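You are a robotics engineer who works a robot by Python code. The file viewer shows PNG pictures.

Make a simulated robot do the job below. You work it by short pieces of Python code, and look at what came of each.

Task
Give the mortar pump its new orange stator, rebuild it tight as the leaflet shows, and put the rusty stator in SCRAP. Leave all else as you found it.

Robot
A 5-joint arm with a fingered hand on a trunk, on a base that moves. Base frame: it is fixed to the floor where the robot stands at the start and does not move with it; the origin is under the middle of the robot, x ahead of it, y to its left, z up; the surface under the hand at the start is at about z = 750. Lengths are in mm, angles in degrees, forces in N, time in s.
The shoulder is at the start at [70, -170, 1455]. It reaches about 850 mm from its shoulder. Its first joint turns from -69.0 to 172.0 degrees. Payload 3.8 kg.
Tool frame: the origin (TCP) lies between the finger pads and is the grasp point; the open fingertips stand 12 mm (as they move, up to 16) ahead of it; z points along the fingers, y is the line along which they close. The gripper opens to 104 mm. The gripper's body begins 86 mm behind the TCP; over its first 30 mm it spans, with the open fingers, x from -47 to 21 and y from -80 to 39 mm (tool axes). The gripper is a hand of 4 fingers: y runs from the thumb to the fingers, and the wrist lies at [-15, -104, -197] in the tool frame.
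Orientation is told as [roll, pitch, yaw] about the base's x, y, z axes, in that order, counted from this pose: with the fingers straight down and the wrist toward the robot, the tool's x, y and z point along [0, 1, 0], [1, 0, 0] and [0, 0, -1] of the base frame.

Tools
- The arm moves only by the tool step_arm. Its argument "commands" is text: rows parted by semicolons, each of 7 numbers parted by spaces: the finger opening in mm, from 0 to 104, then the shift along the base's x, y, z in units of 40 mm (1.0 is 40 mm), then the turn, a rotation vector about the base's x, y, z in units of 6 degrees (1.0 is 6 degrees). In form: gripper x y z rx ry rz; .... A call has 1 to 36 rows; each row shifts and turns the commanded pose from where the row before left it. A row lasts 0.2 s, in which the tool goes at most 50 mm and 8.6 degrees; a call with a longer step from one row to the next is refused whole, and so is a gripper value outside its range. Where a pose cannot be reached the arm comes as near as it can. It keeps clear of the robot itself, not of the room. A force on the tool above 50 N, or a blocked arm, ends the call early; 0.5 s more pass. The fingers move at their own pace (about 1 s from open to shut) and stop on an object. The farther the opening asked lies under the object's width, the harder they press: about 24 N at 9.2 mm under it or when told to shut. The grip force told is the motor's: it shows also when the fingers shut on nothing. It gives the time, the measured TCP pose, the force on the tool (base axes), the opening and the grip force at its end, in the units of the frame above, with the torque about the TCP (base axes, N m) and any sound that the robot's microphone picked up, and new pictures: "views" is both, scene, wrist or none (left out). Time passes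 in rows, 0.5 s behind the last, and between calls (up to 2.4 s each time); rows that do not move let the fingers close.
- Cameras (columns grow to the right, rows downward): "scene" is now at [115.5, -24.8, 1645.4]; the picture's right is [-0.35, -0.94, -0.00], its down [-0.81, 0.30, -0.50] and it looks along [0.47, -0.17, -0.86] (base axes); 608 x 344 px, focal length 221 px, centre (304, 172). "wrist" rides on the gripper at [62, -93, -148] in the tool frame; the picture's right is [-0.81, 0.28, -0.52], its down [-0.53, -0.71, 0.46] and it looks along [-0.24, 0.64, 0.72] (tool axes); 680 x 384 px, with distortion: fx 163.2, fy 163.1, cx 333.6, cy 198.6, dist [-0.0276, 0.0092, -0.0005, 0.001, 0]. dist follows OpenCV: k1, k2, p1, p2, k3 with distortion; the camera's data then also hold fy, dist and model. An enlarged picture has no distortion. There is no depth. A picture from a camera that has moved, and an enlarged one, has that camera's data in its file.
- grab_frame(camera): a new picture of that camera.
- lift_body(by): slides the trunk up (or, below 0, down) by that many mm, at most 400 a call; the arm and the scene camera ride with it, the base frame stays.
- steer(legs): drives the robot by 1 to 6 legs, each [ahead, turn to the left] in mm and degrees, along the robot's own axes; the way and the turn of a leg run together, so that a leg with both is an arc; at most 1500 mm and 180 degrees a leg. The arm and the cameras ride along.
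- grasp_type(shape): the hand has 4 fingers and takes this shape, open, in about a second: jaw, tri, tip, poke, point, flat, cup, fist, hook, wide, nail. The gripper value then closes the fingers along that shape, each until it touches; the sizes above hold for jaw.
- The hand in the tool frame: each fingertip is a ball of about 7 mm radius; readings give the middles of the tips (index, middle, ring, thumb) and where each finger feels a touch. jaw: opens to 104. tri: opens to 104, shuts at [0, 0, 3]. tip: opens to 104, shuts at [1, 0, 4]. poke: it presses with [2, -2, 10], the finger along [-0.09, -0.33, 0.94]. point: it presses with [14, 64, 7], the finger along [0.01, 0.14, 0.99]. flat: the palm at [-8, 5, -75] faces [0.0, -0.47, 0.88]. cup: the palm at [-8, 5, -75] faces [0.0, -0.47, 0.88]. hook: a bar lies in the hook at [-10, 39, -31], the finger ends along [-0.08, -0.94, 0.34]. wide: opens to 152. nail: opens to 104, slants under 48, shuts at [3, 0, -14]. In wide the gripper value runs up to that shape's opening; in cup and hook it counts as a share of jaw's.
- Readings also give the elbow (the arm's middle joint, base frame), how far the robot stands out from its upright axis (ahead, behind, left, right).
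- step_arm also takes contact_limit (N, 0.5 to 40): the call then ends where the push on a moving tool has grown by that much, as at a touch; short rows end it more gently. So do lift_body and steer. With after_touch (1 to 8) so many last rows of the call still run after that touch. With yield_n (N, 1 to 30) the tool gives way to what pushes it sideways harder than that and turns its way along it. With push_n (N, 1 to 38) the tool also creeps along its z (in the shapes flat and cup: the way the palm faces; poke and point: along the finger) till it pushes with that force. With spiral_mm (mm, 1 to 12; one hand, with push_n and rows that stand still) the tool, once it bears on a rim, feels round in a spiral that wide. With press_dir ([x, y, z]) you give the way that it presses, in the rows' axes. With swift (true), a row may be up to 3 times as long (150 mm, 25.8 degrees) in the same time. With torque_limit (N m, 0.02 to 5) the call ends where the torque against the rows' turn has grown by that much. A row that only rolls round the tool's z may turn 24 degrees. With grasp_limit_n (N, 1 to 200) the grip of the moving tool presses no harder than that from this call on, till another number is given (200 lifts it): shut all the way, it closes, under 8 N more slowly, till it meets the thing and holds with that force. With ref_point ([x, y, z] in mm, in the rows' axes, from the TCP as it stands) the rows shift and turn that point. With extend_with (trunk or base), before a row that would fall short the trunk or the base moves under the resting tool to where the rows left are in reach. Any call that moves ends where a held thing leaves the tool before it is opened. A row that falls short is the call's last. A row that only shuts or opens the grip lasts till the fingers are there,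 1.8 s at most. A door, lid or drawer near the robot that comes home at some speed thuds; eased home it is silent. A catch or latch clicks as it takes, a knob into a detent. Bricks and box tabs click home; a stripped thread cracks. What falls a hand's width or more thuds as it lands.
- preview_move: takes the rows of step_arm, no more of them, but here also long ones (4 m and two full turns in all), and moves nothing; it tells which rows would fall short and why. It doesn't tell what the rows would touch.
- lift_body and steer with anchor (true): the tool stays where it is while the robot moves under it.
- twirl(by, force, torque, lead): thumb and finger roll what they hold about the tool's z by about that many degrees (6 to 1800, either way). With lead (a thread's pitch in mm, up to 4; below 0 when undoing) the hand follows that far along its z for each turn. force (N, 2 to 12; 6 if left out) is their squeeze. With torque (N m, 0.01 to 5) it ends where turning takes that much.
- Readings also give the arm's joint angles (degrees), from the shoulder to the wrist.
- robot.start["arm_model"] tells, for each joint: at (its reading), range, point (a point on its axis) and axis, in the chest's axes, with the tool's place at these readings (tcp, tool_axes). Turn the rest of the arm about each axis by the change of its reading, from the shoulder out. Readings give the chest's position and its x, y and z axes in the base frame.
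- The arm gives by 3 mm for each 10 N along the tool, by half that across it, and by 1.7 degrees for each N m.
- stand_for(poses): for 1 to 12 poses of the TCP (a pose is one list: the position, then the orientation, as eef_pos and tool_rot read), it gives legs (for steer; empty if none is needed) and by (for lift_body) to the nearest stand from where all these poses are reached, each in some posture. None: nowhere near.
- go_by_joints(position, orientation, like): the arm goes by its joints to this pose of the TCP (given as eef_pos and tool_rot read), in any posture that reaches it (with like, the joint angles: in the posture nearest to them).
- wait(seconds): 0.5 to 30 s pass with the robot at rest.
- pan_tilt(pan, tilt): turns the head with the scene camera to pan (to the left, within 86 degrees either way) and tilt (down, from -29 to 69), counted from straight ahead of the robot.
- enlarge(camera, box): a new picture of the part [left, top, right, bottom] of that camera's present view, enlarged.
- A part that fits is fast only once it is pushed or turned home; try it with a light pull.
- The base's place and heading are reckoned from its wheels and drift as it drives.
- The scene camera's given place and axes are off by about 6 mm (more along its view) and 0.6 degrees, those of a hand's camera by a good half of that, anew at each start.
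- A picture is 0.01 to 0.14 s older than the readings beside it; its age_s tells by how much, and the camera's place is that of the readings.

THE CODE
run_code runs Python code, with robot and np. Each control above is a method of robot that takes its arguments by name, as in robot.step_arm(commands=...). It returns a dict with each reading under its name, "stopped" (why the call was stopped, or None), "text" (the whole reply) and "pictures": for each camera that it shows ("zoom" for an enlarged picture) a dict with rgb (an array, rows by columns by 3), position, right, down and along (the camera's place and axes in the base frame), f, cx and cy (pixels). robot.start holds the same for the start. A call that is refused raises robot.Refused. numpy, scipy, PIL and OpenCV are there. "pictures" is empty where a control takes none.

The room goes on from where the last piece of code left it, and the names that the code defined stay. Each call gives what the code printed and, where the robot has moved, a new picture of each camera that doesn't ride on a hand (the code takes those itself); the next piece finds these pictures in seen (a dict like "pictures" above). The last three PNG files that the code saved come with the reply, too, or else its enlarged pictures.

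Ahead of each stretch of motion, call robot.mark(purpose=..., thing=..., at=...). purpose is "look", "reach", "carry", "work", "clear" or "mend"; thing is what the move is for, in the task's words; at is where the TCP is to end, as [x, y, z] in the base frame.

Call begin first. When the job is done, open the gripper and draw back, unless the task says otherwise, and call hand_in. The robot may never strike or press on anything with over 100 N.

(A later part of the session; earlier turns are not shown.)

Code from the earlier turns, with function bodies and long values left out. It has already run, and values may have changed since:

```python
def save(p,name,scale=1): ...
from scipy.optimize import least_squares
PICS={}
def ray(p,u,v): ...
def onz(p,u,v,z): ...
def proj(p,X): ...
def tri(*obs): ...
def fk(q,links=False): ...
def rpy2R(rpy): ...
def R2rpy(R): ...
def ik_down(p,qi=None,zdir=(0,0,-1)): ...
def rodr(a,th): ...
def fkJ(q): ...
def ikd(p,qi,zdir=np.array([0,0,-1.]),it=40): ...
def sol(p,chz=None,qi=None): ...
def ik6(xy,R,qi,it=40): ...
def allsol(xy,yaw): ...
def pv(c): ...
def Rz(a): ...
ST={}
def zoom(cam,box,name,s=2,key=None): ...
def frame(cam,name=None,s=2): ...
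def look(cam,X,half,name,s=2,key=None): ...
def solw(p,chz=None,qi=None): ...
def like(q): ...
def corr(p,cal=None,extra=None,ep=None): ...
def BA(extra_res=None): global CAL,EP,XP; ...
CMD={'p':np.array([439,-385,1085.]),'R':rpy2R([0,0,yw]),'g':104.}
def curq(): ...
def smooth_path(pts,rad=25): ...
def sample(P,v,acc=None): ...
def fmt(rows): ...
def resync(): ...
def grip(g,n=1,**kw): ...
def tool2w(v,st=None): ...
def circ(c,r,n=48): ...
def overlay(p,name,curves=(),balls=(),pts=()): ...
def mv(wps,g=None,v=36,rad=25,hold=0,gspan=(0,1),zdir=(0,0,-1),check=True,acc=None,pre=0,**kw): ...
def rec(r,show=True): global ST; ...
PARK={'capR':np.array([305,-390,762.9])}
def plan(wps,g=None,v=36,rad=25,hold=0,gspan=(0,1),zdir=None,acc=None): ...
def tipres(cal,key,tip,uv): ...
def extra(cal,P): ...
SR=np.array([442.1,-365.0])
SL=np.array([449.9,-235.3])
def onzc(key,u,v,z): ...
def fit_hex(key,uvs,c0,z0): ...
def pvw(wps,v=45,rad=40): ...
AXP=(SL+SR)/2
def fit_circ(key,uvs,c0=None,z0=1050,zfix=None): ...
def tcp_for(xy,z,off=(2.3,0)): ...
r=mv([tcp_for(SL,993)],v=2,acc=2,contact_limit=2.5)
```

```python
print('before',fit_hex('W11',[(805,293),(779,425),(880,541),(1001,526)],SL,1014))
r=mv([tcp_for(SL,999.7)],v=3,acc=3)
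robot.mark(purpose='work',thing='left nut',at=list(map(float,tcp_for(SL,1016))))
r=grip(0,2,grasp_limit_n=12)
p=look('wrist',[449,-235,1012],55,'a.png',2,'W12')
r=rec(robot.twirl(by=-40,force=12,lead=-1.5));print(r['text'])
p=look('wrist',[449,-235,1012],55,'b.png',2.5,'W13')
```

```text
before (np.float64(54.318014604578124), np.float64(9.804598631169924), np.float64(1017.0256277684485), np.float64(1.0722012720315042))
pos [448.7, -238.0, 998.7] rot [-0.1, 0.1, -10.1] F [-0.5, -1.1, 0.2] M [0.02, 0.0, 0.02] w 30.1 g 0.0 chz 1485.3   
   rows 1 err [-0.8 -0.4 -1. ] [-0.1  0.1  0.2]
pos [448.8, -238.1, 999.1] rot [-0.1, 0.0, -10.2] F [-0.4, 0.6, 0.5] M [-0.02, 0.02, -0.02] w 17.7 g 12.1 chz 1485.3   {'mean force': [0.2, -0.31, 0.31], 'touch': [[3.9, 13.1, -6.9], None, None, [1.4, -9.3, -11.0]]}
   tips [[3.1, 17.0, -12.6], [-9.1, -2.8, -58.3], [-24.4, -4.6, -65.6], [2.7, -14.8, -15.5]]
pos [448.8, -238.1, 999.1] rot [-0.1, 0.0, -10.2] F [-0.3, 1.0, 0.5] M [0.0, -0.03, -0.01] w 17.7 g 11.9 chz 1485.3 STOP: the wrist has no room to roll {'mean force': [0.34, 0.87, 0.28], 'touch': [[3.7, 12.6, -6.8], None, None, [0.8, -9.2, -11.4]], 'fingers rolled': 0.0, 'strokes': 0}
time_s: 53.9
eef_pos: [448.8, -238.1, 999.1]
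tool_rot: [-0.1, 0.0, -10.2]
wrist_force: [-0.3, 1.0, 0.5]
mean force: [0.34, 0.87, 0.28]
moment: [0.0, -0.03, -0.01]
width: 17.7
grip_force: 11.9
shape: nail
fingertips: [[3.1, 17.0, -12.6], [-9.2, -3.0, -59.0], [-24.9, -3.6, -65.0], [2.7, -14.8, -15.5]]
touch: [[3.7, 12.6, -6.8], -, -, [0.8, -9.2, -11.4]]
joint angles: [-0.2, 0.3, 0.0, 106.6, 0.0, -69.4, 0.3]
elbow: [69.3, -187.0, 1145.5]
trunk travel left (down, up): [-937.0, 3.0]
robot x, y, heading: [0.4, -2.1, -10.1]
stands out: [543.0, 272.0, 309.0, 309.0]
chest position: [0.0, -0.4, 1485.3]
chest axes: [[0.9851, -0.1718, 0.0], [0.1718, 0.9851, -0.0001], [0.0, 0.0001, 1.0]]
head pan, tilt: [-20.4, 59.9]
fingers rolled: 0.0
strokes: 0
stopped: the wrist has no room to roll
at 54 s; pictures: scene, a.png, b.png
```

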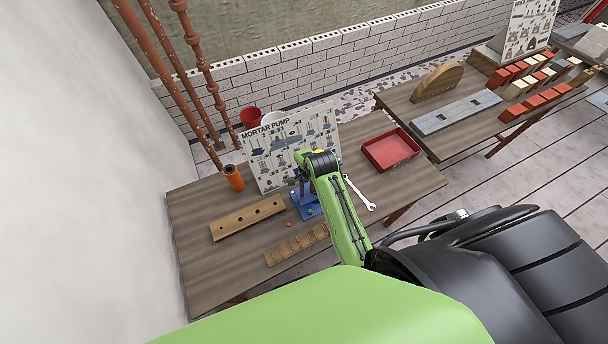

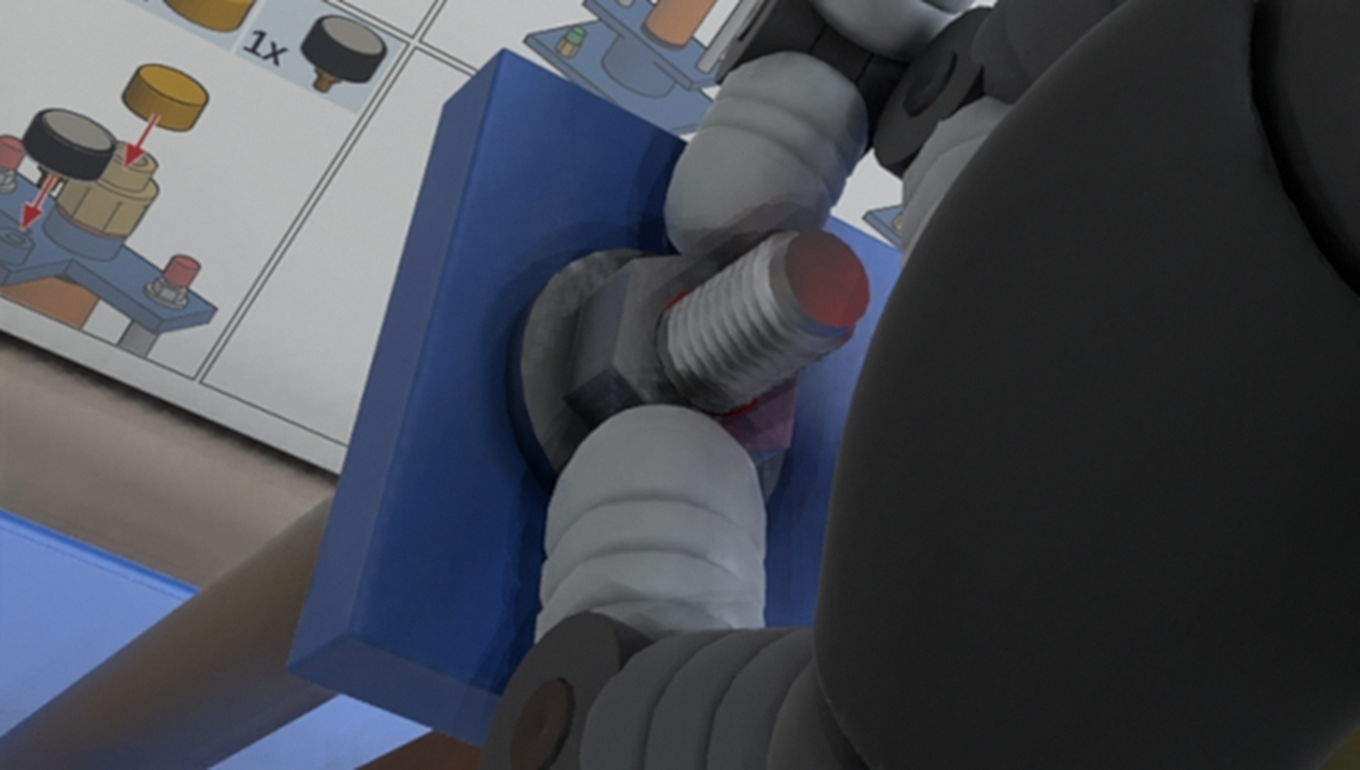

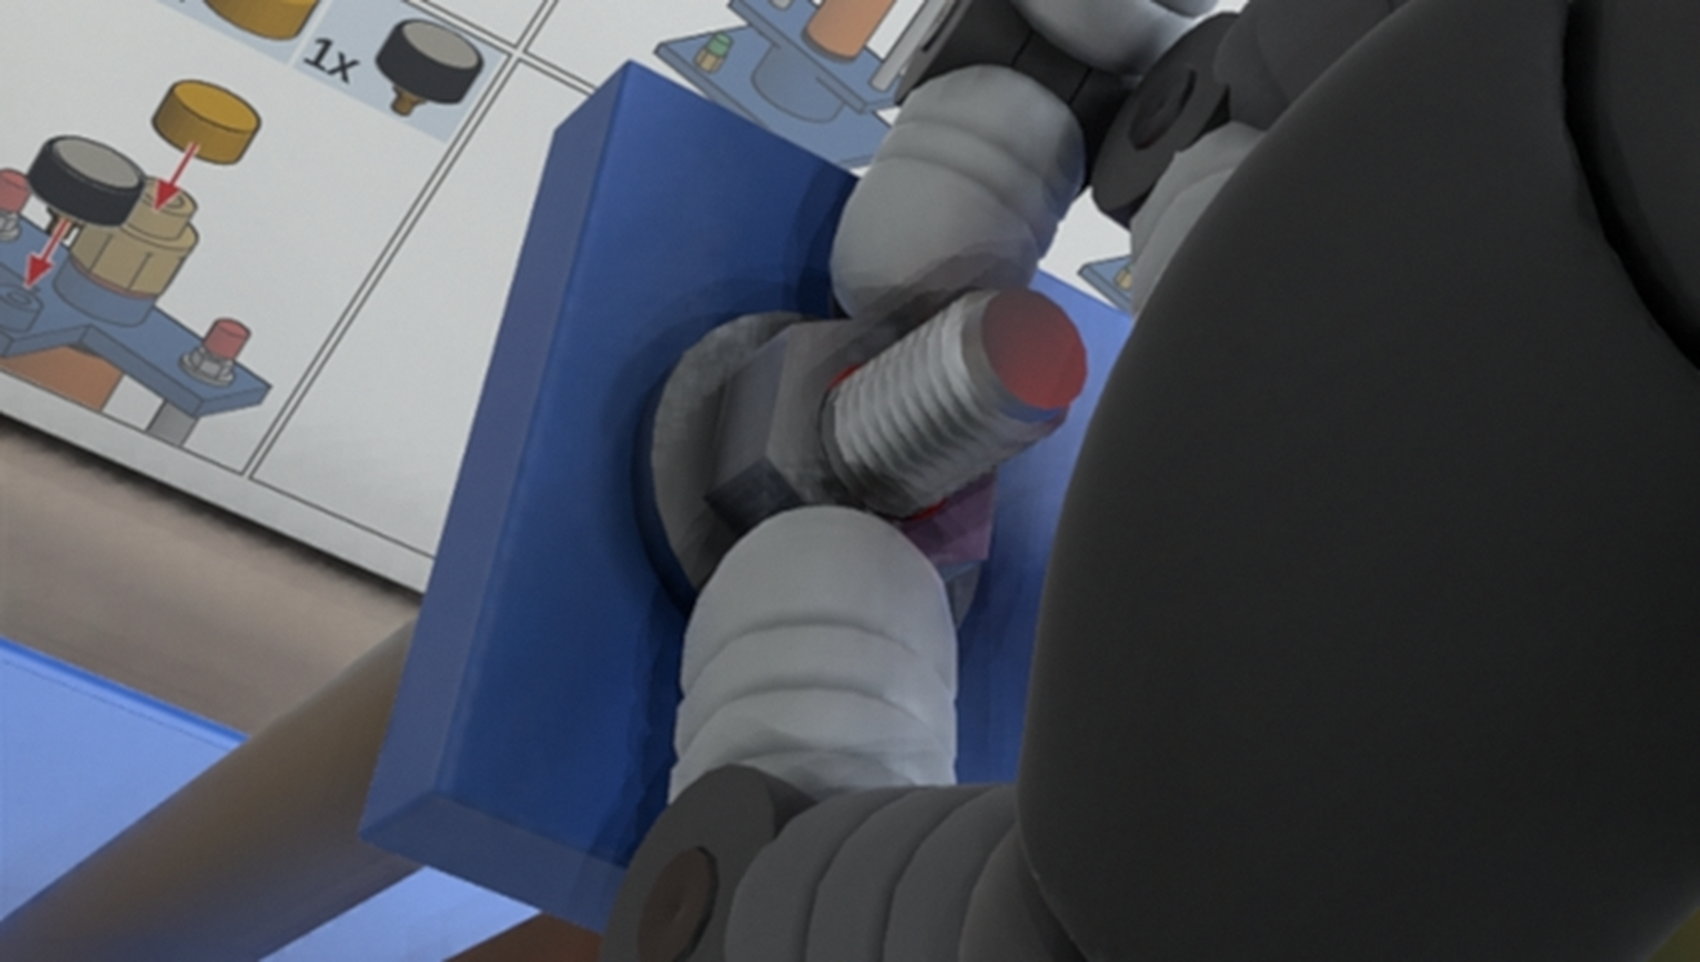

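```python
r=mv([tcp_for(SL,1001.0)+[0.6,0.3,0]],v=3,acc=3)
print(r['fingertips'])
try:
    r=rec(robot.twirl(by=-40,force=8));print(r['text'])
except robot.Refused as e: print('refused',e)
p=look('wrist',[449,-235,1012],55,'b.png',2.5,'W13')
```

```text
pos [449.5, -237.1, 999.5] rot [-0.1, 0.1, -10.1] F [-2.0, -0.9, -0.7] M [0.0, -0.01, -0.02] w 17.4 g 12.4 chz 1485.3   {'touch': [[4.2, 12.8, -6.9], None, None, [0.9, -8.6, -11.1]]}
   rows 1 err [-0.6  0.2 -1.5] [-0.1  0.1  0.1]
[[3.1, 17.0, -12.6], [-9.2, -3.0, -59.0], [-24.9, -3.6, -65.0], [2.7, -14.8, -15.5]]
pos [449.5, -236.9, 1000.2] rot [-0.1, 0.0, -10.1] F [0.4, 0.2, 1.3] M [-0.01, 0.0, -0.03] w 25.1 g 0.1 chz 1485.4   {'fingers rolled': -39.0, 'strokes': 3}
time_s: 61.2
eef_pos: [449.5, -236.9, 1000.2]
tool_rot: [-0.1, 0.0, -10.1]
wrist_force: [0.4, 0.2, 1.3]
moment: [-0.01, 0.0, -0.03]
width: 25.1
grip_force: 0.1
shape: nail
fingertips: [[3.0, 21.0, -14.4], [-9.4, -2.4, -50.7], [-24.6, -5.4, -58.5], [2.8, -19.4, -15.4]]
joint angles: [0.0, 0.2, 0.0, 106.7, 0.0, -69.7, 0.3]
elbow: [68.4, -183.3, 1147.0]
trunk travel left (down, up): [-937.0, 3.0]
robot x, y, heading: [0.4, -2.1, -10.1]
stands out: [547.0, 272.0, 309.0, 309.0]
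chest position: [0.4, -0.3, 1485.4]
chest axes: [[0.9851, -0.1717, 0.0001], [0.1717, 0.9851, 0.0001], [-0.0001, -0.0001, 1.0]]
head pan, tilt: [-20.4, 59.9]
fingers rolled: -39.0
strokes: 3
at 61 s; pictures: scene, b.png
```

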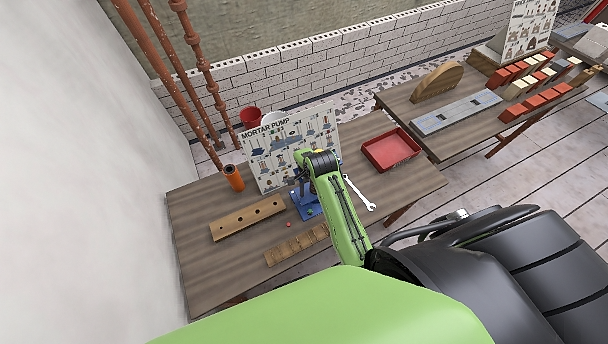

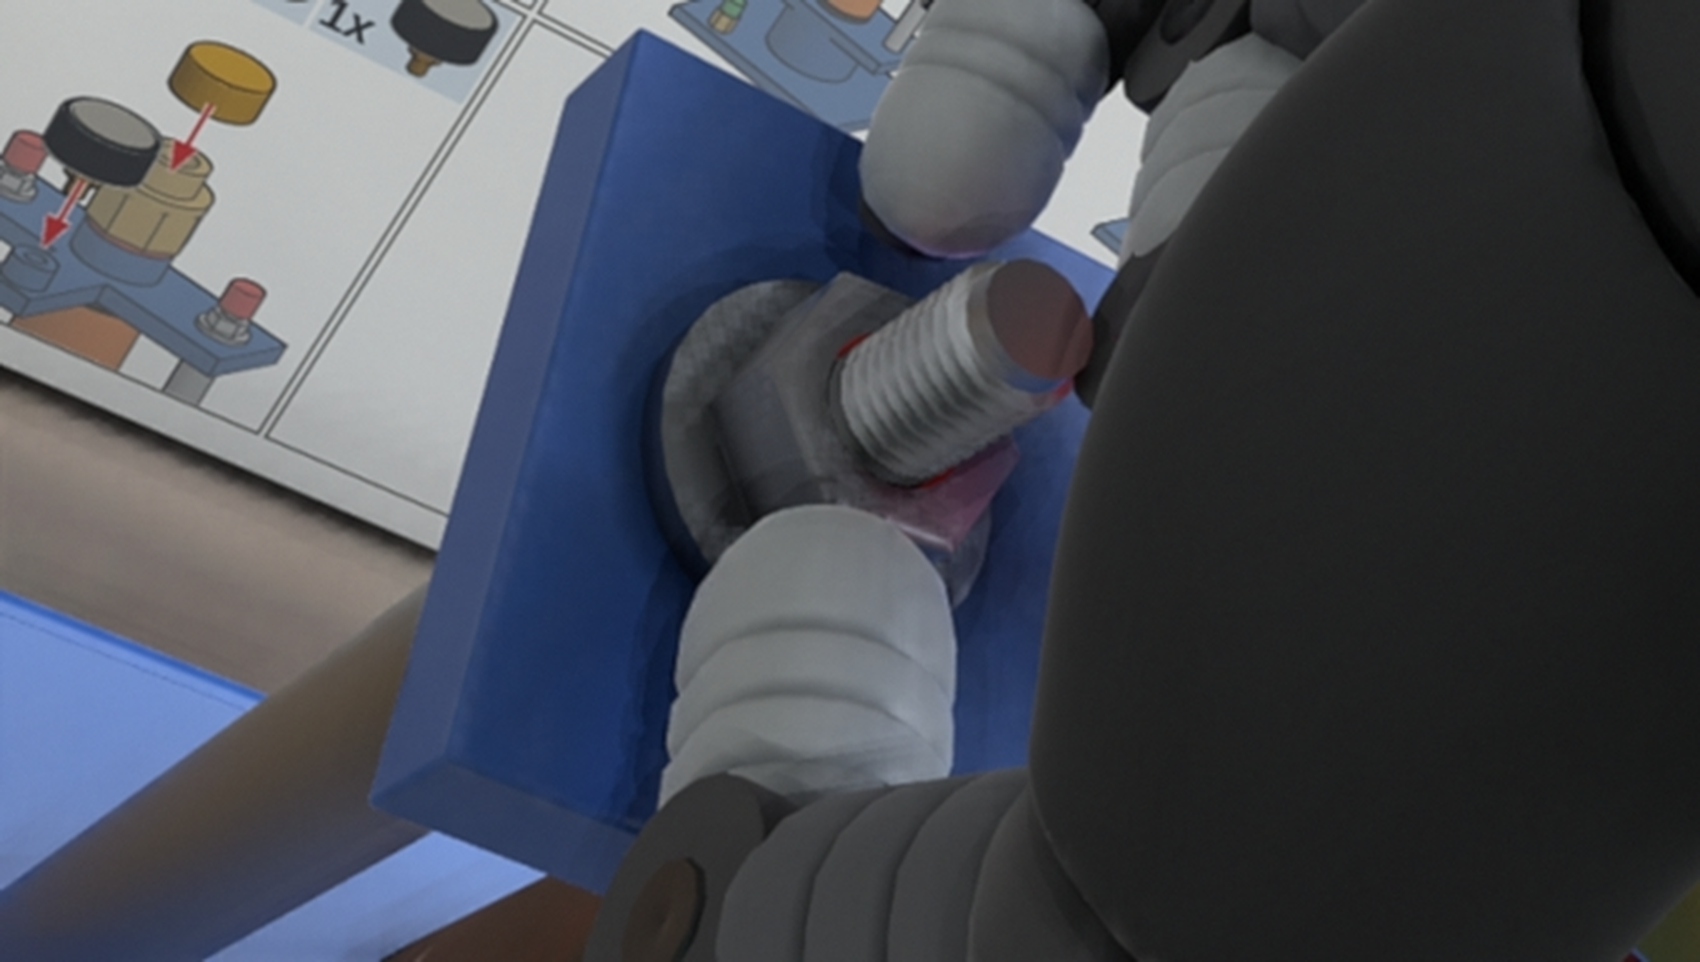

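```python
def pump_fix(key,obs):
    """shift the picture's camera so that known points land where they were picked"""
    p=PICS[key]
    def f(x):
        q=dict(p);q['position']=np.array(p['position'])+x
        return np.r_[np.concatenate([(proj(corr(q),XP[n] if isinstance(n,str) else np.array(n))-uv)/2 for n,uv in obs]),x/0.7]
    s=least_squares(f,np.zeros(3));p['position']=np.array(p['position'])+s.x;return s.x.round(2),np.abs(s.fun[:-3]).max().round(1)*2
print(pump_fix('W11',[('farL',(647,28)),('nearL',(461,750))]),fit_hex('W11',[(805,293),(779,425),(880,541),(1001,526)],SL,1014))
print(pump_fix('W13',[('farL',(640,30)),('nearL',(450,763))]),fit_hex('W13',[(843,272),(778,355),(1020,452),(950,547)],SL,1014))
r=rec(robot.twirl(by=-720,force=7,lead=-1.5));print(r['text'])
p=look('wrist',[449,-235,1012],55,'b.png',2.5,'W14')
```

```text
(array([-1.5, -0.1, -1.1]), np.float64(1.0)) (np.float64(56.952827779106265), np.float64(9.937246774812552), np.float64(1014.7873504252424), np.float64(0.16533285885255136))
(array([-1.1, -0. , -0.8]), np.float64(1.6)) (np.float64(31.65230365653111), np.float64(9.555384769491617), np.float64(1015.6854561483441), np.float64(0.6961732263768641))
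pos [449.8, -237.0, 1000.2] rot [0.0, 0.0, -10.1] F [0.2, -2.4, 0.3] M [-0.01, -0.04, 0.05] w 13.8 g 6.8 chz 1485.4 STOP: the wrist has no room to roll {'mean force': [0.35, -1.65, 0.47], 'touch': [[-0.9, 8.9, -9.0], None, None, [3.7, -10.7, -12.5]], 'fingers rolled': 0.0, 'strokes': 0}
time_s: 64.7
eef_pos: [449.8, -237.0, 1000.2]
tool_rot: [0.0, 0.0, -10.1]
wrist_force: [0.2, -2.4, 0.3]
mean force: [0.35, -1.65, 0.47]
moment: [-0.01, -0.04, 0.05]
width: 13.8
grip_force: 6.8
shape: nail
fingertips: [[2.7, 14.3, -14.3], [-8.9, -3.1, -58.1], [-25.3, -4.1, -65.6], [2.9, -14.6, -15.9]]
touch: [[-0.9, 8.9, -9.0], -, -, [3.7, -10.7, -12.5]]
joint angles: [0.0, 0.2, 0.0, 106.6, 0.0, -69.6, 0.2]
elbow: [71.4, -187.3, 1146.4]
trunk travel left (down, up): [-937.0, 3.0]
robot x, y, heading: [0.4, -2.1, -10.1]
stands out: [542.0, 272.0, 309.0, 309.0]
chest position: [0.4, -0.8, 1485.4]
chest axes: [[0.9851, -0.1718, 0.0], [0.1718, 0.9851, 0.0004], [-0.0001, -0.0004, 1.0]]
head pan, tilt: [-20.4, 59.9]
fingers rolled: 0.0
strokes: 0
stopped: the wrist has no room to roll
at 65 s; pictures: scene, b.png
```

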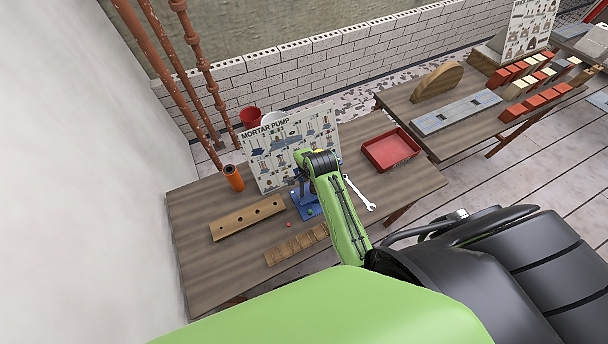

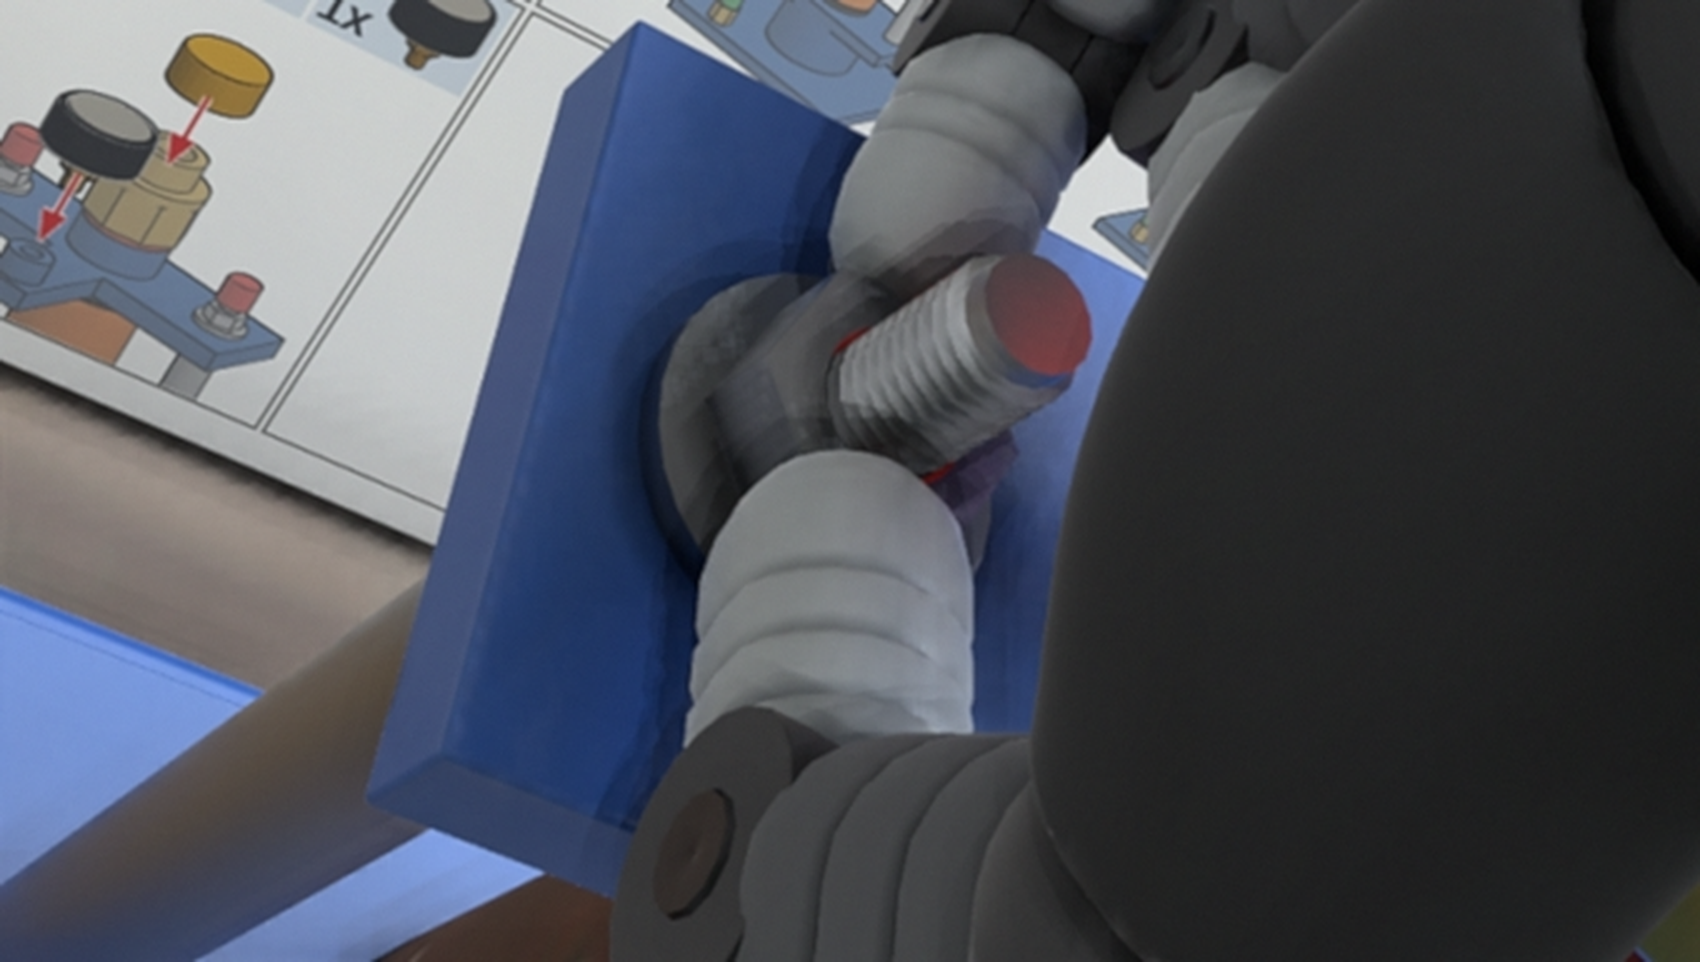

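```python
r=rec(robot.twirl(by=-720,force=7));print(r['time_s'],r['fingertips'])
p=look('wrist',[449,-235,1012],55,'b.png',2.5,'W14')
```

```text
pos [450.1, -238.5, 1002.3] rot [-0.1, 0.0, -10.2] F [-0.4, 0.6, 0.2] M [-0.03, 0.03, -0.01] w 20.8 g 0.0 chz 1484.8   {'fingers rolled': -433.0, 'strokes': 12}
89.1 [[8.7, 16.8, -13.6], [-8.8, -2.1, -50.6], [-24.9, -4.3, -58.9], [-2.1, -16.5, -16.4]]
at 89 s; pictures: scene, b.png
```

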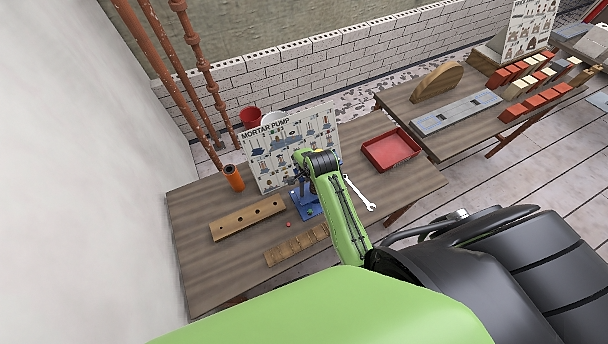

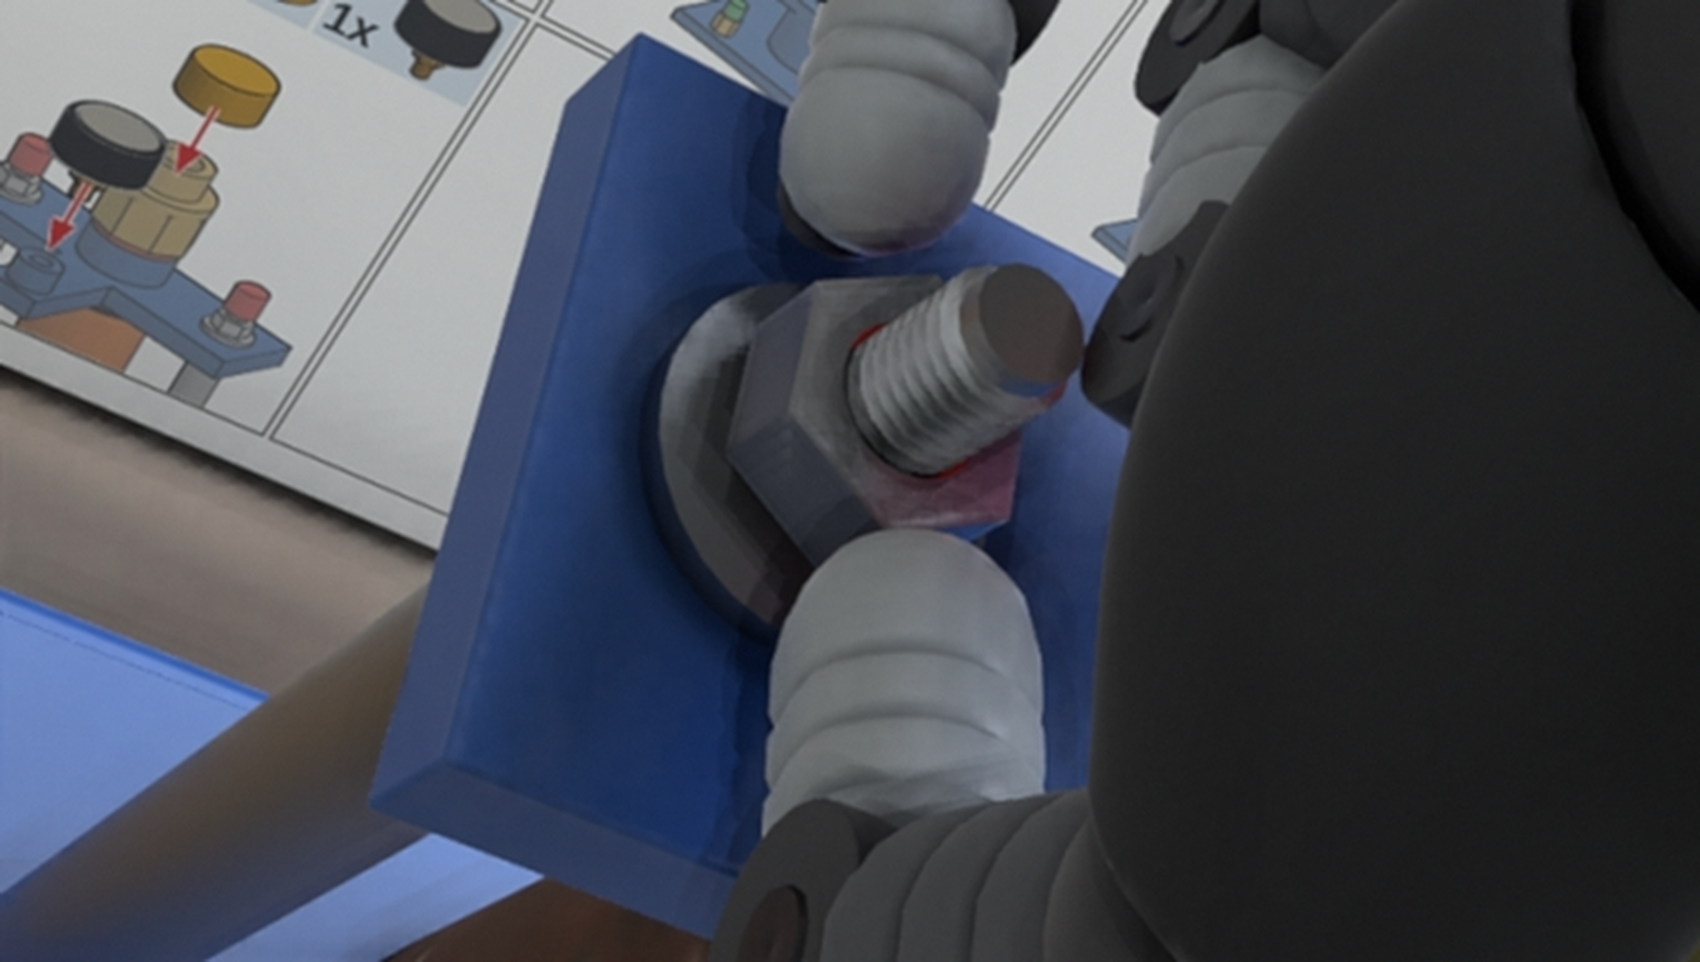

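```python
print(pump_fix('W14',[('farL',(640,33)),('nearL',(450,762))]),fit_hex('W14',[(816,280),(787,415),(938,276),(1010,520)],SL,1016))
TW={'L':472.0}
for i in range(2):
    r=rec(robot.twirl(by=-720,force=7));TW['L']+=-r['fingers rolled']
    if r['stopped']:break
print(TW)
p=look('wrist',[449,-235,1015],55,'b.png',2.5,'W15')
```

```text
(array([-0.6,  0.2, -0.3]), np.float64(2.4)) (np.float64(55.88900046732316), np.float64(10.068287016049084), np.float64(1017.381352566356), np.float64(0.35013113583908173))
pos [450.1, -238.6, 1002.2] rot [-0.1, 0.0, -10.2] F [-1.1, 0.6, -0.2] M [0.01, -0.02, 0.02] w 22.1 g 0.0 chz 1484.8   {'mean force': [-0.95, 0.11, -0.13], 'fingers rolled': -445.0, 'strokes': 12}
pos [450.1, -238.7, 1002.2] rot [-0.1, 0.0, -10.2] F [-0.3, 0.4, -0.3] M [0.0, -0.02, -0.02] w 21.2 g 0.0 chz 1484.8 STOP: it turns too hard, or the strokes slip, at about 0.12 N m {'mean force': [-0.55, 0.47, 0.13], 'fingers rolled': -209.0, 'strokes': 6}
{'L': 1126.0}
at 130 s; pictures: scene, b.png
```

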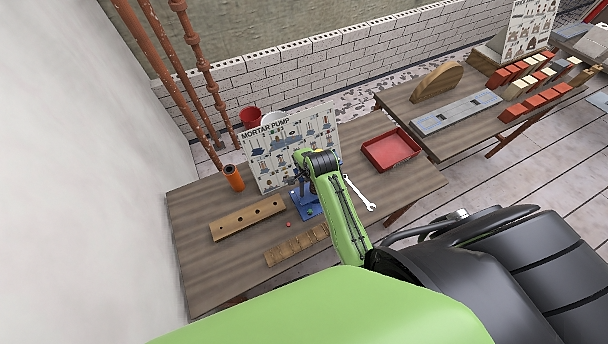

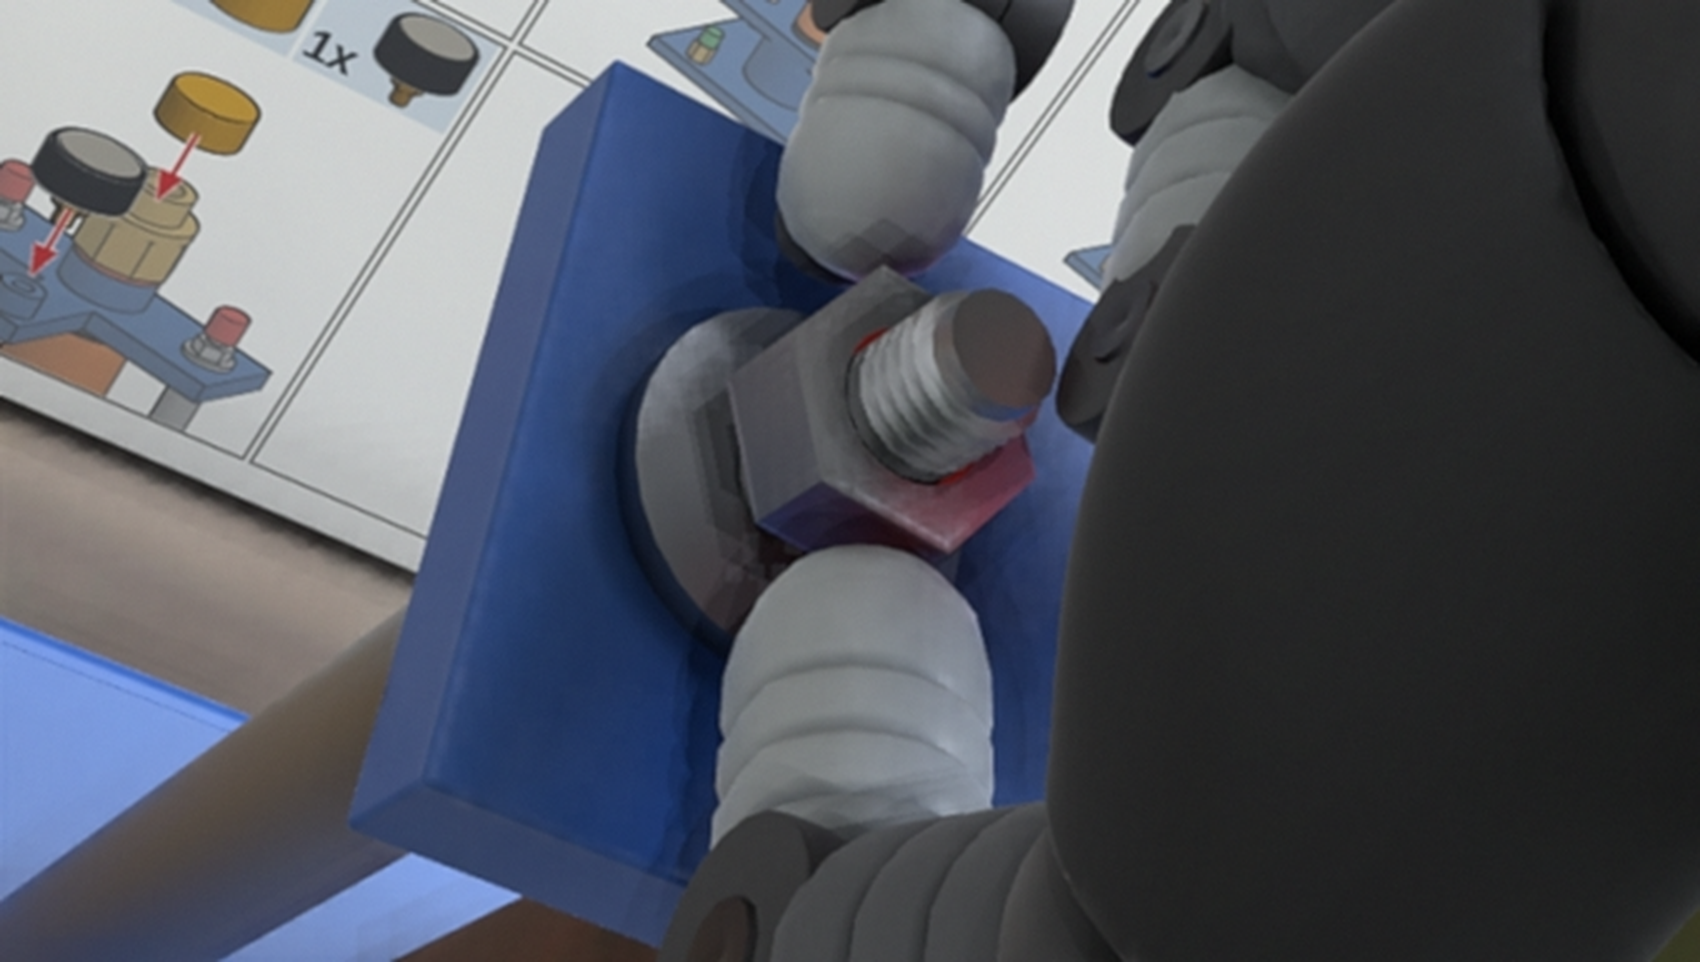

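```python
print(pump_fix('W15',[('farL',(616,61)),('nearL',(427,781))]),fit_hex('W15',[(885,264),(795,345),(820,483),(948,553),(1035,476)],SL,1020))
print('bottom',fit_hex('W15',[(729,379),(756,522)],SL,1012))
for z in (1029,1030,1031,1032): print(z,onzc('W15',1003,348,z))
print(CMD['p'],R2rpy(CMD['R']))
```

```text
(array([-0.6,  0.3, -0.1]), np.float64(2.0)) (np.float64(21.783713240446755), np.float64(9.786508678574545), np.float64(1020.7874745595486), np.float64(0.41846724510504346))
bottom (np.float64(19.900319921360406), np.float64(9.883318590969964), np.float64(1012.8140100785414), np.float64(0.12780995451206373))
1029 [ 451.4 -236.1 1029. ]
1030 [ 450.8 -235.4 1030. ]
1031 [ 450.1 -234.8 1031. ]
1032 [ 449.4 -234.1 1032. ]
[ 450.1 -237.3 1001. ] [ -0.   -0.  -10.2]
at 130 s; pictures: none, as the robot has not moved
```

```python
RATE=1.93/360
def follow(S,z,dxy=(0,0)):
    CMD['g']=max(ST['width'],21.5)
    return mv([tcp_for(np.array(S)+dxy,z)],v=4,acc=4,check=False)
top=1020.8
for i in range(4):
    follow(SL,top-17.3,(0.3,0.2))
    r=rec(robot.twirl(by=-720,force=7));TW['L']+=-r['fingers rolled'];top+=-r['fingers rolled']*RATE
    if r['stopped']:break
print(TW,top)
p=look('wrist',[449,-235,1024],55,'b.png',2.5,'W16')
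```

```text
pos [451.1, -237.7, 1004.4] rot [-0.1, 0.1, -10.2] F [-0.1, -0.8, -0.3] M [0.0, 0.0, 0.01] w 22.4 g 0.0 chz 1484.8   
   rows 1 err [ 1.3 -0.3  0.9] [-0.1  0.1  0.1]
pos [451.1, -237.9, 1004.6] rot [-0.1, 0.0, -10.2] F [0.3, 0.2, -0.5] M [0.0, 0.02, -0.03] w 17.7 g 0.0 chz 1484.8 STOP: it turns too hard, or the strokes slip, at about 0.15 N m {'mean force': [0.13, -0.33, 0.12], 'fingers rolled': -55.0, 'strokes': 2}
{'L': 1181.0} 1021.0948611111111
at 138 s; pictures: scene, b.png
```

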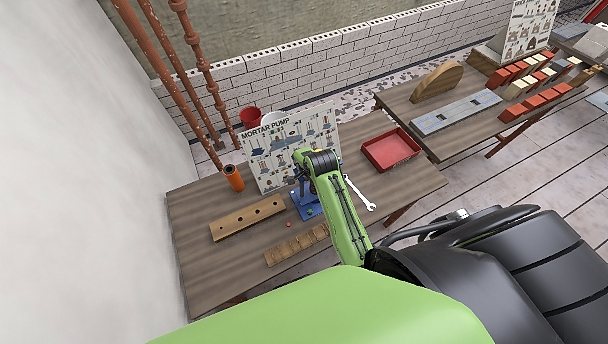

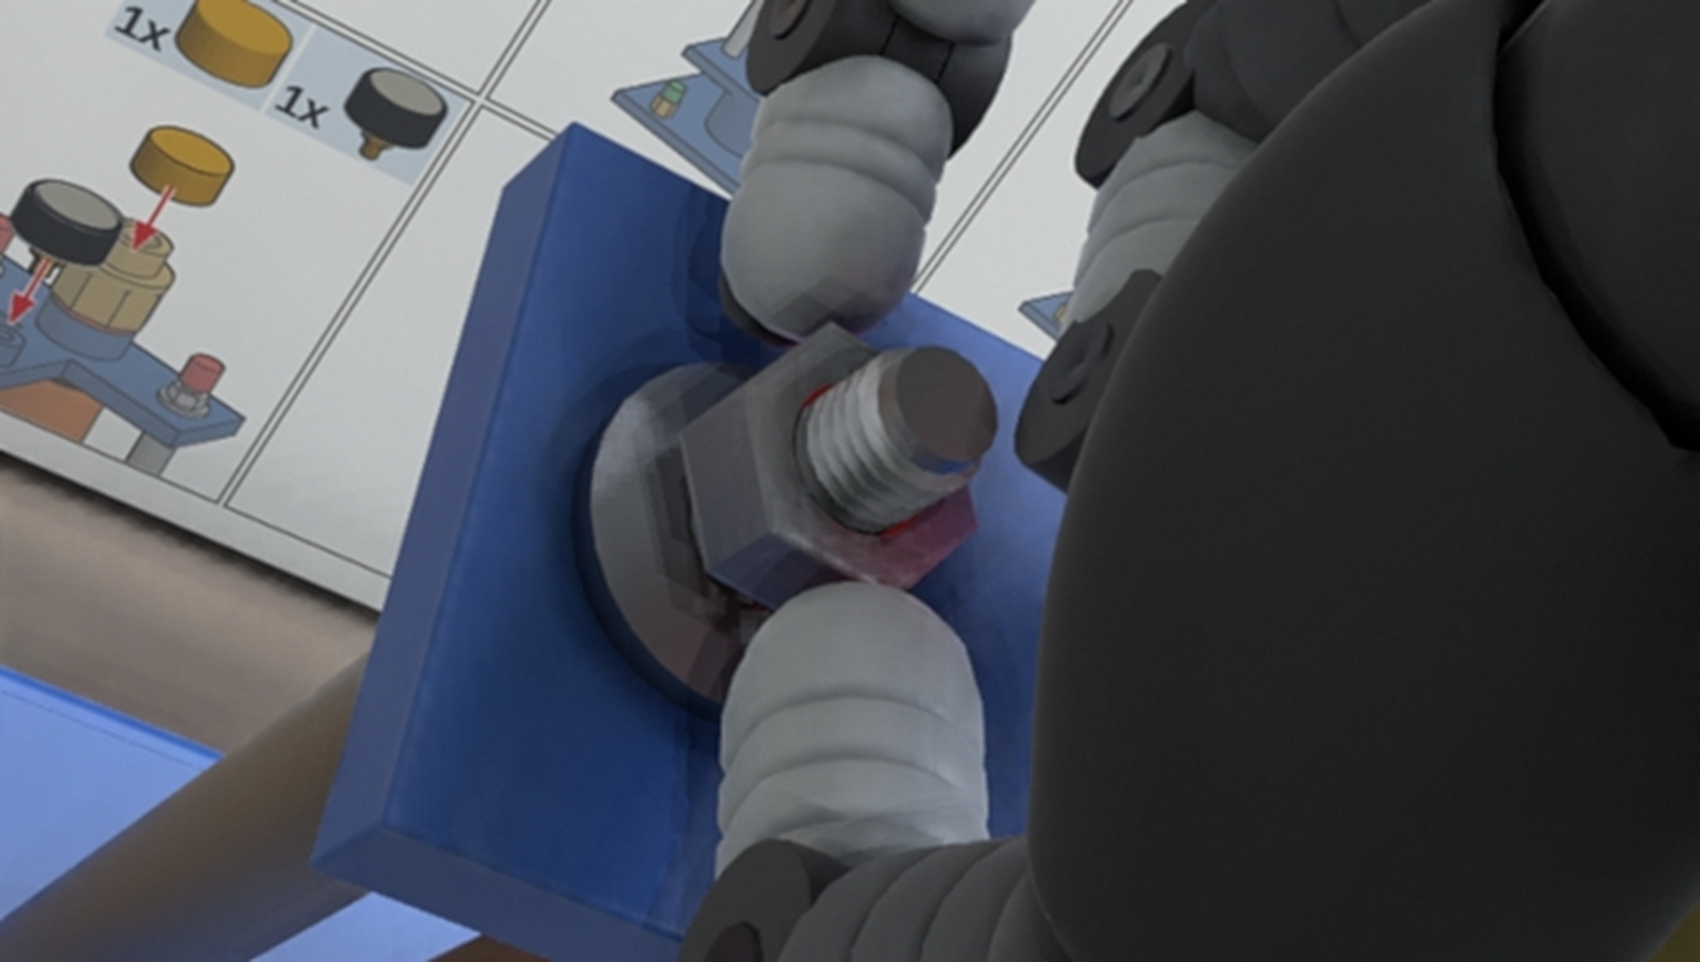

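```python
print(pump_fix('W16',[('farL',(572,122)),('nearL',(383,825))]),fit_hex('W16',[(831,321),(752,400),(772,530),(977,527)],SL,1020))
r=grip(0,2,grasp_limit_n=10)
r=mv([CMD['p']+[0,0,5]],v=1,acc=1,contact_limit=4)
print(r['fingertips'])
p=look('wrist',[449,-235,1024],55,'b.png',2.5,'W17')
```

```text
(array([-0.4,  0.8, -0.9]), np.float64(1.0)) (np.float64(21.810601397796415), np.float64(9.573106794098708), np.float64(1021.2448081813238), np.float64(0.44192669487598446))
pos [450.9, -237.7, 1004.3] rot [-0.1, 0.0, -10.2] F [-1.6, -0.3, 0.1] M [0.0, 0.0, 0.0] w 12.7 g 9.8 chz 1484.8   {'mean force': [-0.33, 0.17, 0.14], 'touch': [[3.1, 8.2, -14.2], None, None, [3.4, -9.6, -16.5]]}
   tips [[3.5, 13.5, -14.4], [-7.8, -3.7, -55.2], [-24.7, -5.8, -63.3], [2.5, -13.9, -15.7]]
pos [450.4, -239.2, 1010.0] rot [-0.1, 0.0, -10.2] F [-1.5, -0.5, -0.8] M [0.0, -0.02, -0.02] w 12.2 g 10.0 chz 1484.8   {'touch': [[3.2, 7.8, -13.8], None, None, [2.8, -8.6, -16.6]]}
   rows 5 err [ 0.6 -1.8  1.5] [-0.1  0.   0.1]
[[3.5, 13.5, -14.4], [-8.4, -3.4, -60.0], [-25.5, -5.2, -65.3], [3.1, -14.3, -15.8]]
at 141 s; pictures: scene, b.png
```

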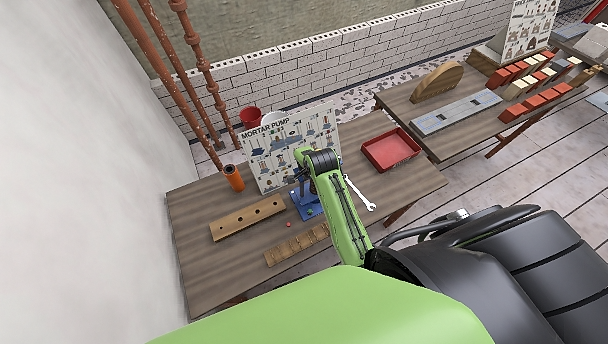

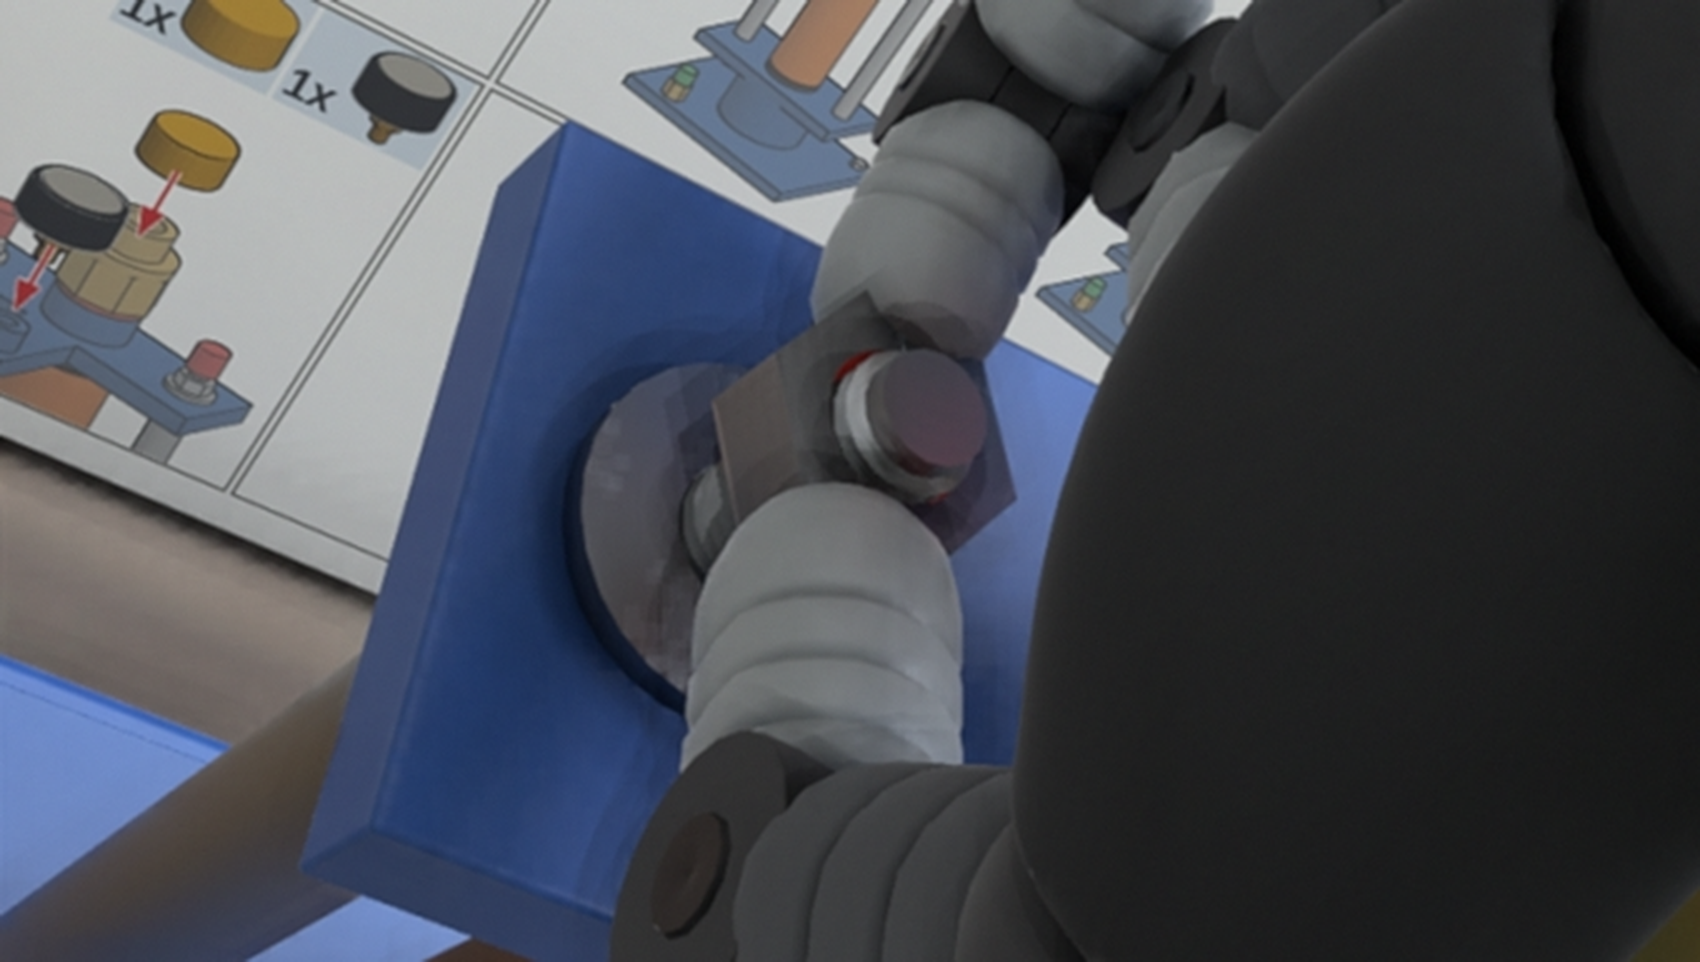

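```python
robot.mark(purpose='carry',thing='left nut',at=[358,-170,743])
r=mv([CMD['p']+[0,0,22]],v=5,acc=2.5,contact_limit=5)
p=look('wrist',[449,-235,1030],55,'a.png',2.5,'W18')
W=[[440,-230,1048],[400,-210,1048],[352,-185,1000],[358,-170,830],[358,-170,755]]
r=mv(W,v=44,rad=50)
r=mv([[358,-170,737]],v=2,acc=2,contact_limit=2.5)
PARK['nutL']=CMD['p'].copy();PARK['nutL_m']=np.array(ST['eef_pos'])
p=look('wrist',[358,-168,755],55,'b.png',2,'W19')
```

```text
pos [449.4, -237.8, 1030.8] rot [-0.1, 0.1, -10.2] F [0.0, -0.5, -0.1] M [0.0, 0.01, 0.0] w 12.2 g 10.0 chz 1484.8   {'touch': [[2.2, 7.8, -13.9], None, None, [2.5, -8.9, -15.7]]}
   rows 6 err [-0.4 -0.4  0.3] [-0.1  0.1  0.1]
pos [357.7, -171.3, 754.3] rot [-0.1, 0.1, -4.5] F [-0.1, 0.0, 0.2] M [0.03, -0.01, -0.01] w 11.9 g 10.0 chz 1484.8   {'touch': [[3.9, 7.8, -13.6], None, None, [3.2, -9.1, -14.7]]}
   rows 11 err [-0.3 -1.3 -0.7] [-0.1  0.1  0. ]
pos [358.5, -171.8, 746.9] rot [-0.2, 0.2, -4.5] F [-0.4, -0.7, 1.3] M [-0.02, 0.04, 0.02] w 11.8 g 10.2 chz 1484.7 STOP: stopped in row 7: the force on the tool changed by as much as was asked; the commanded pose now lies on the row's line, as far along as the tool got {'touch': [[3.0, 7.6, -13.6], None, None, [3.8, -11.0, -15.0]]}
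at 147 s; pictures: scene, a.png, b.png
```

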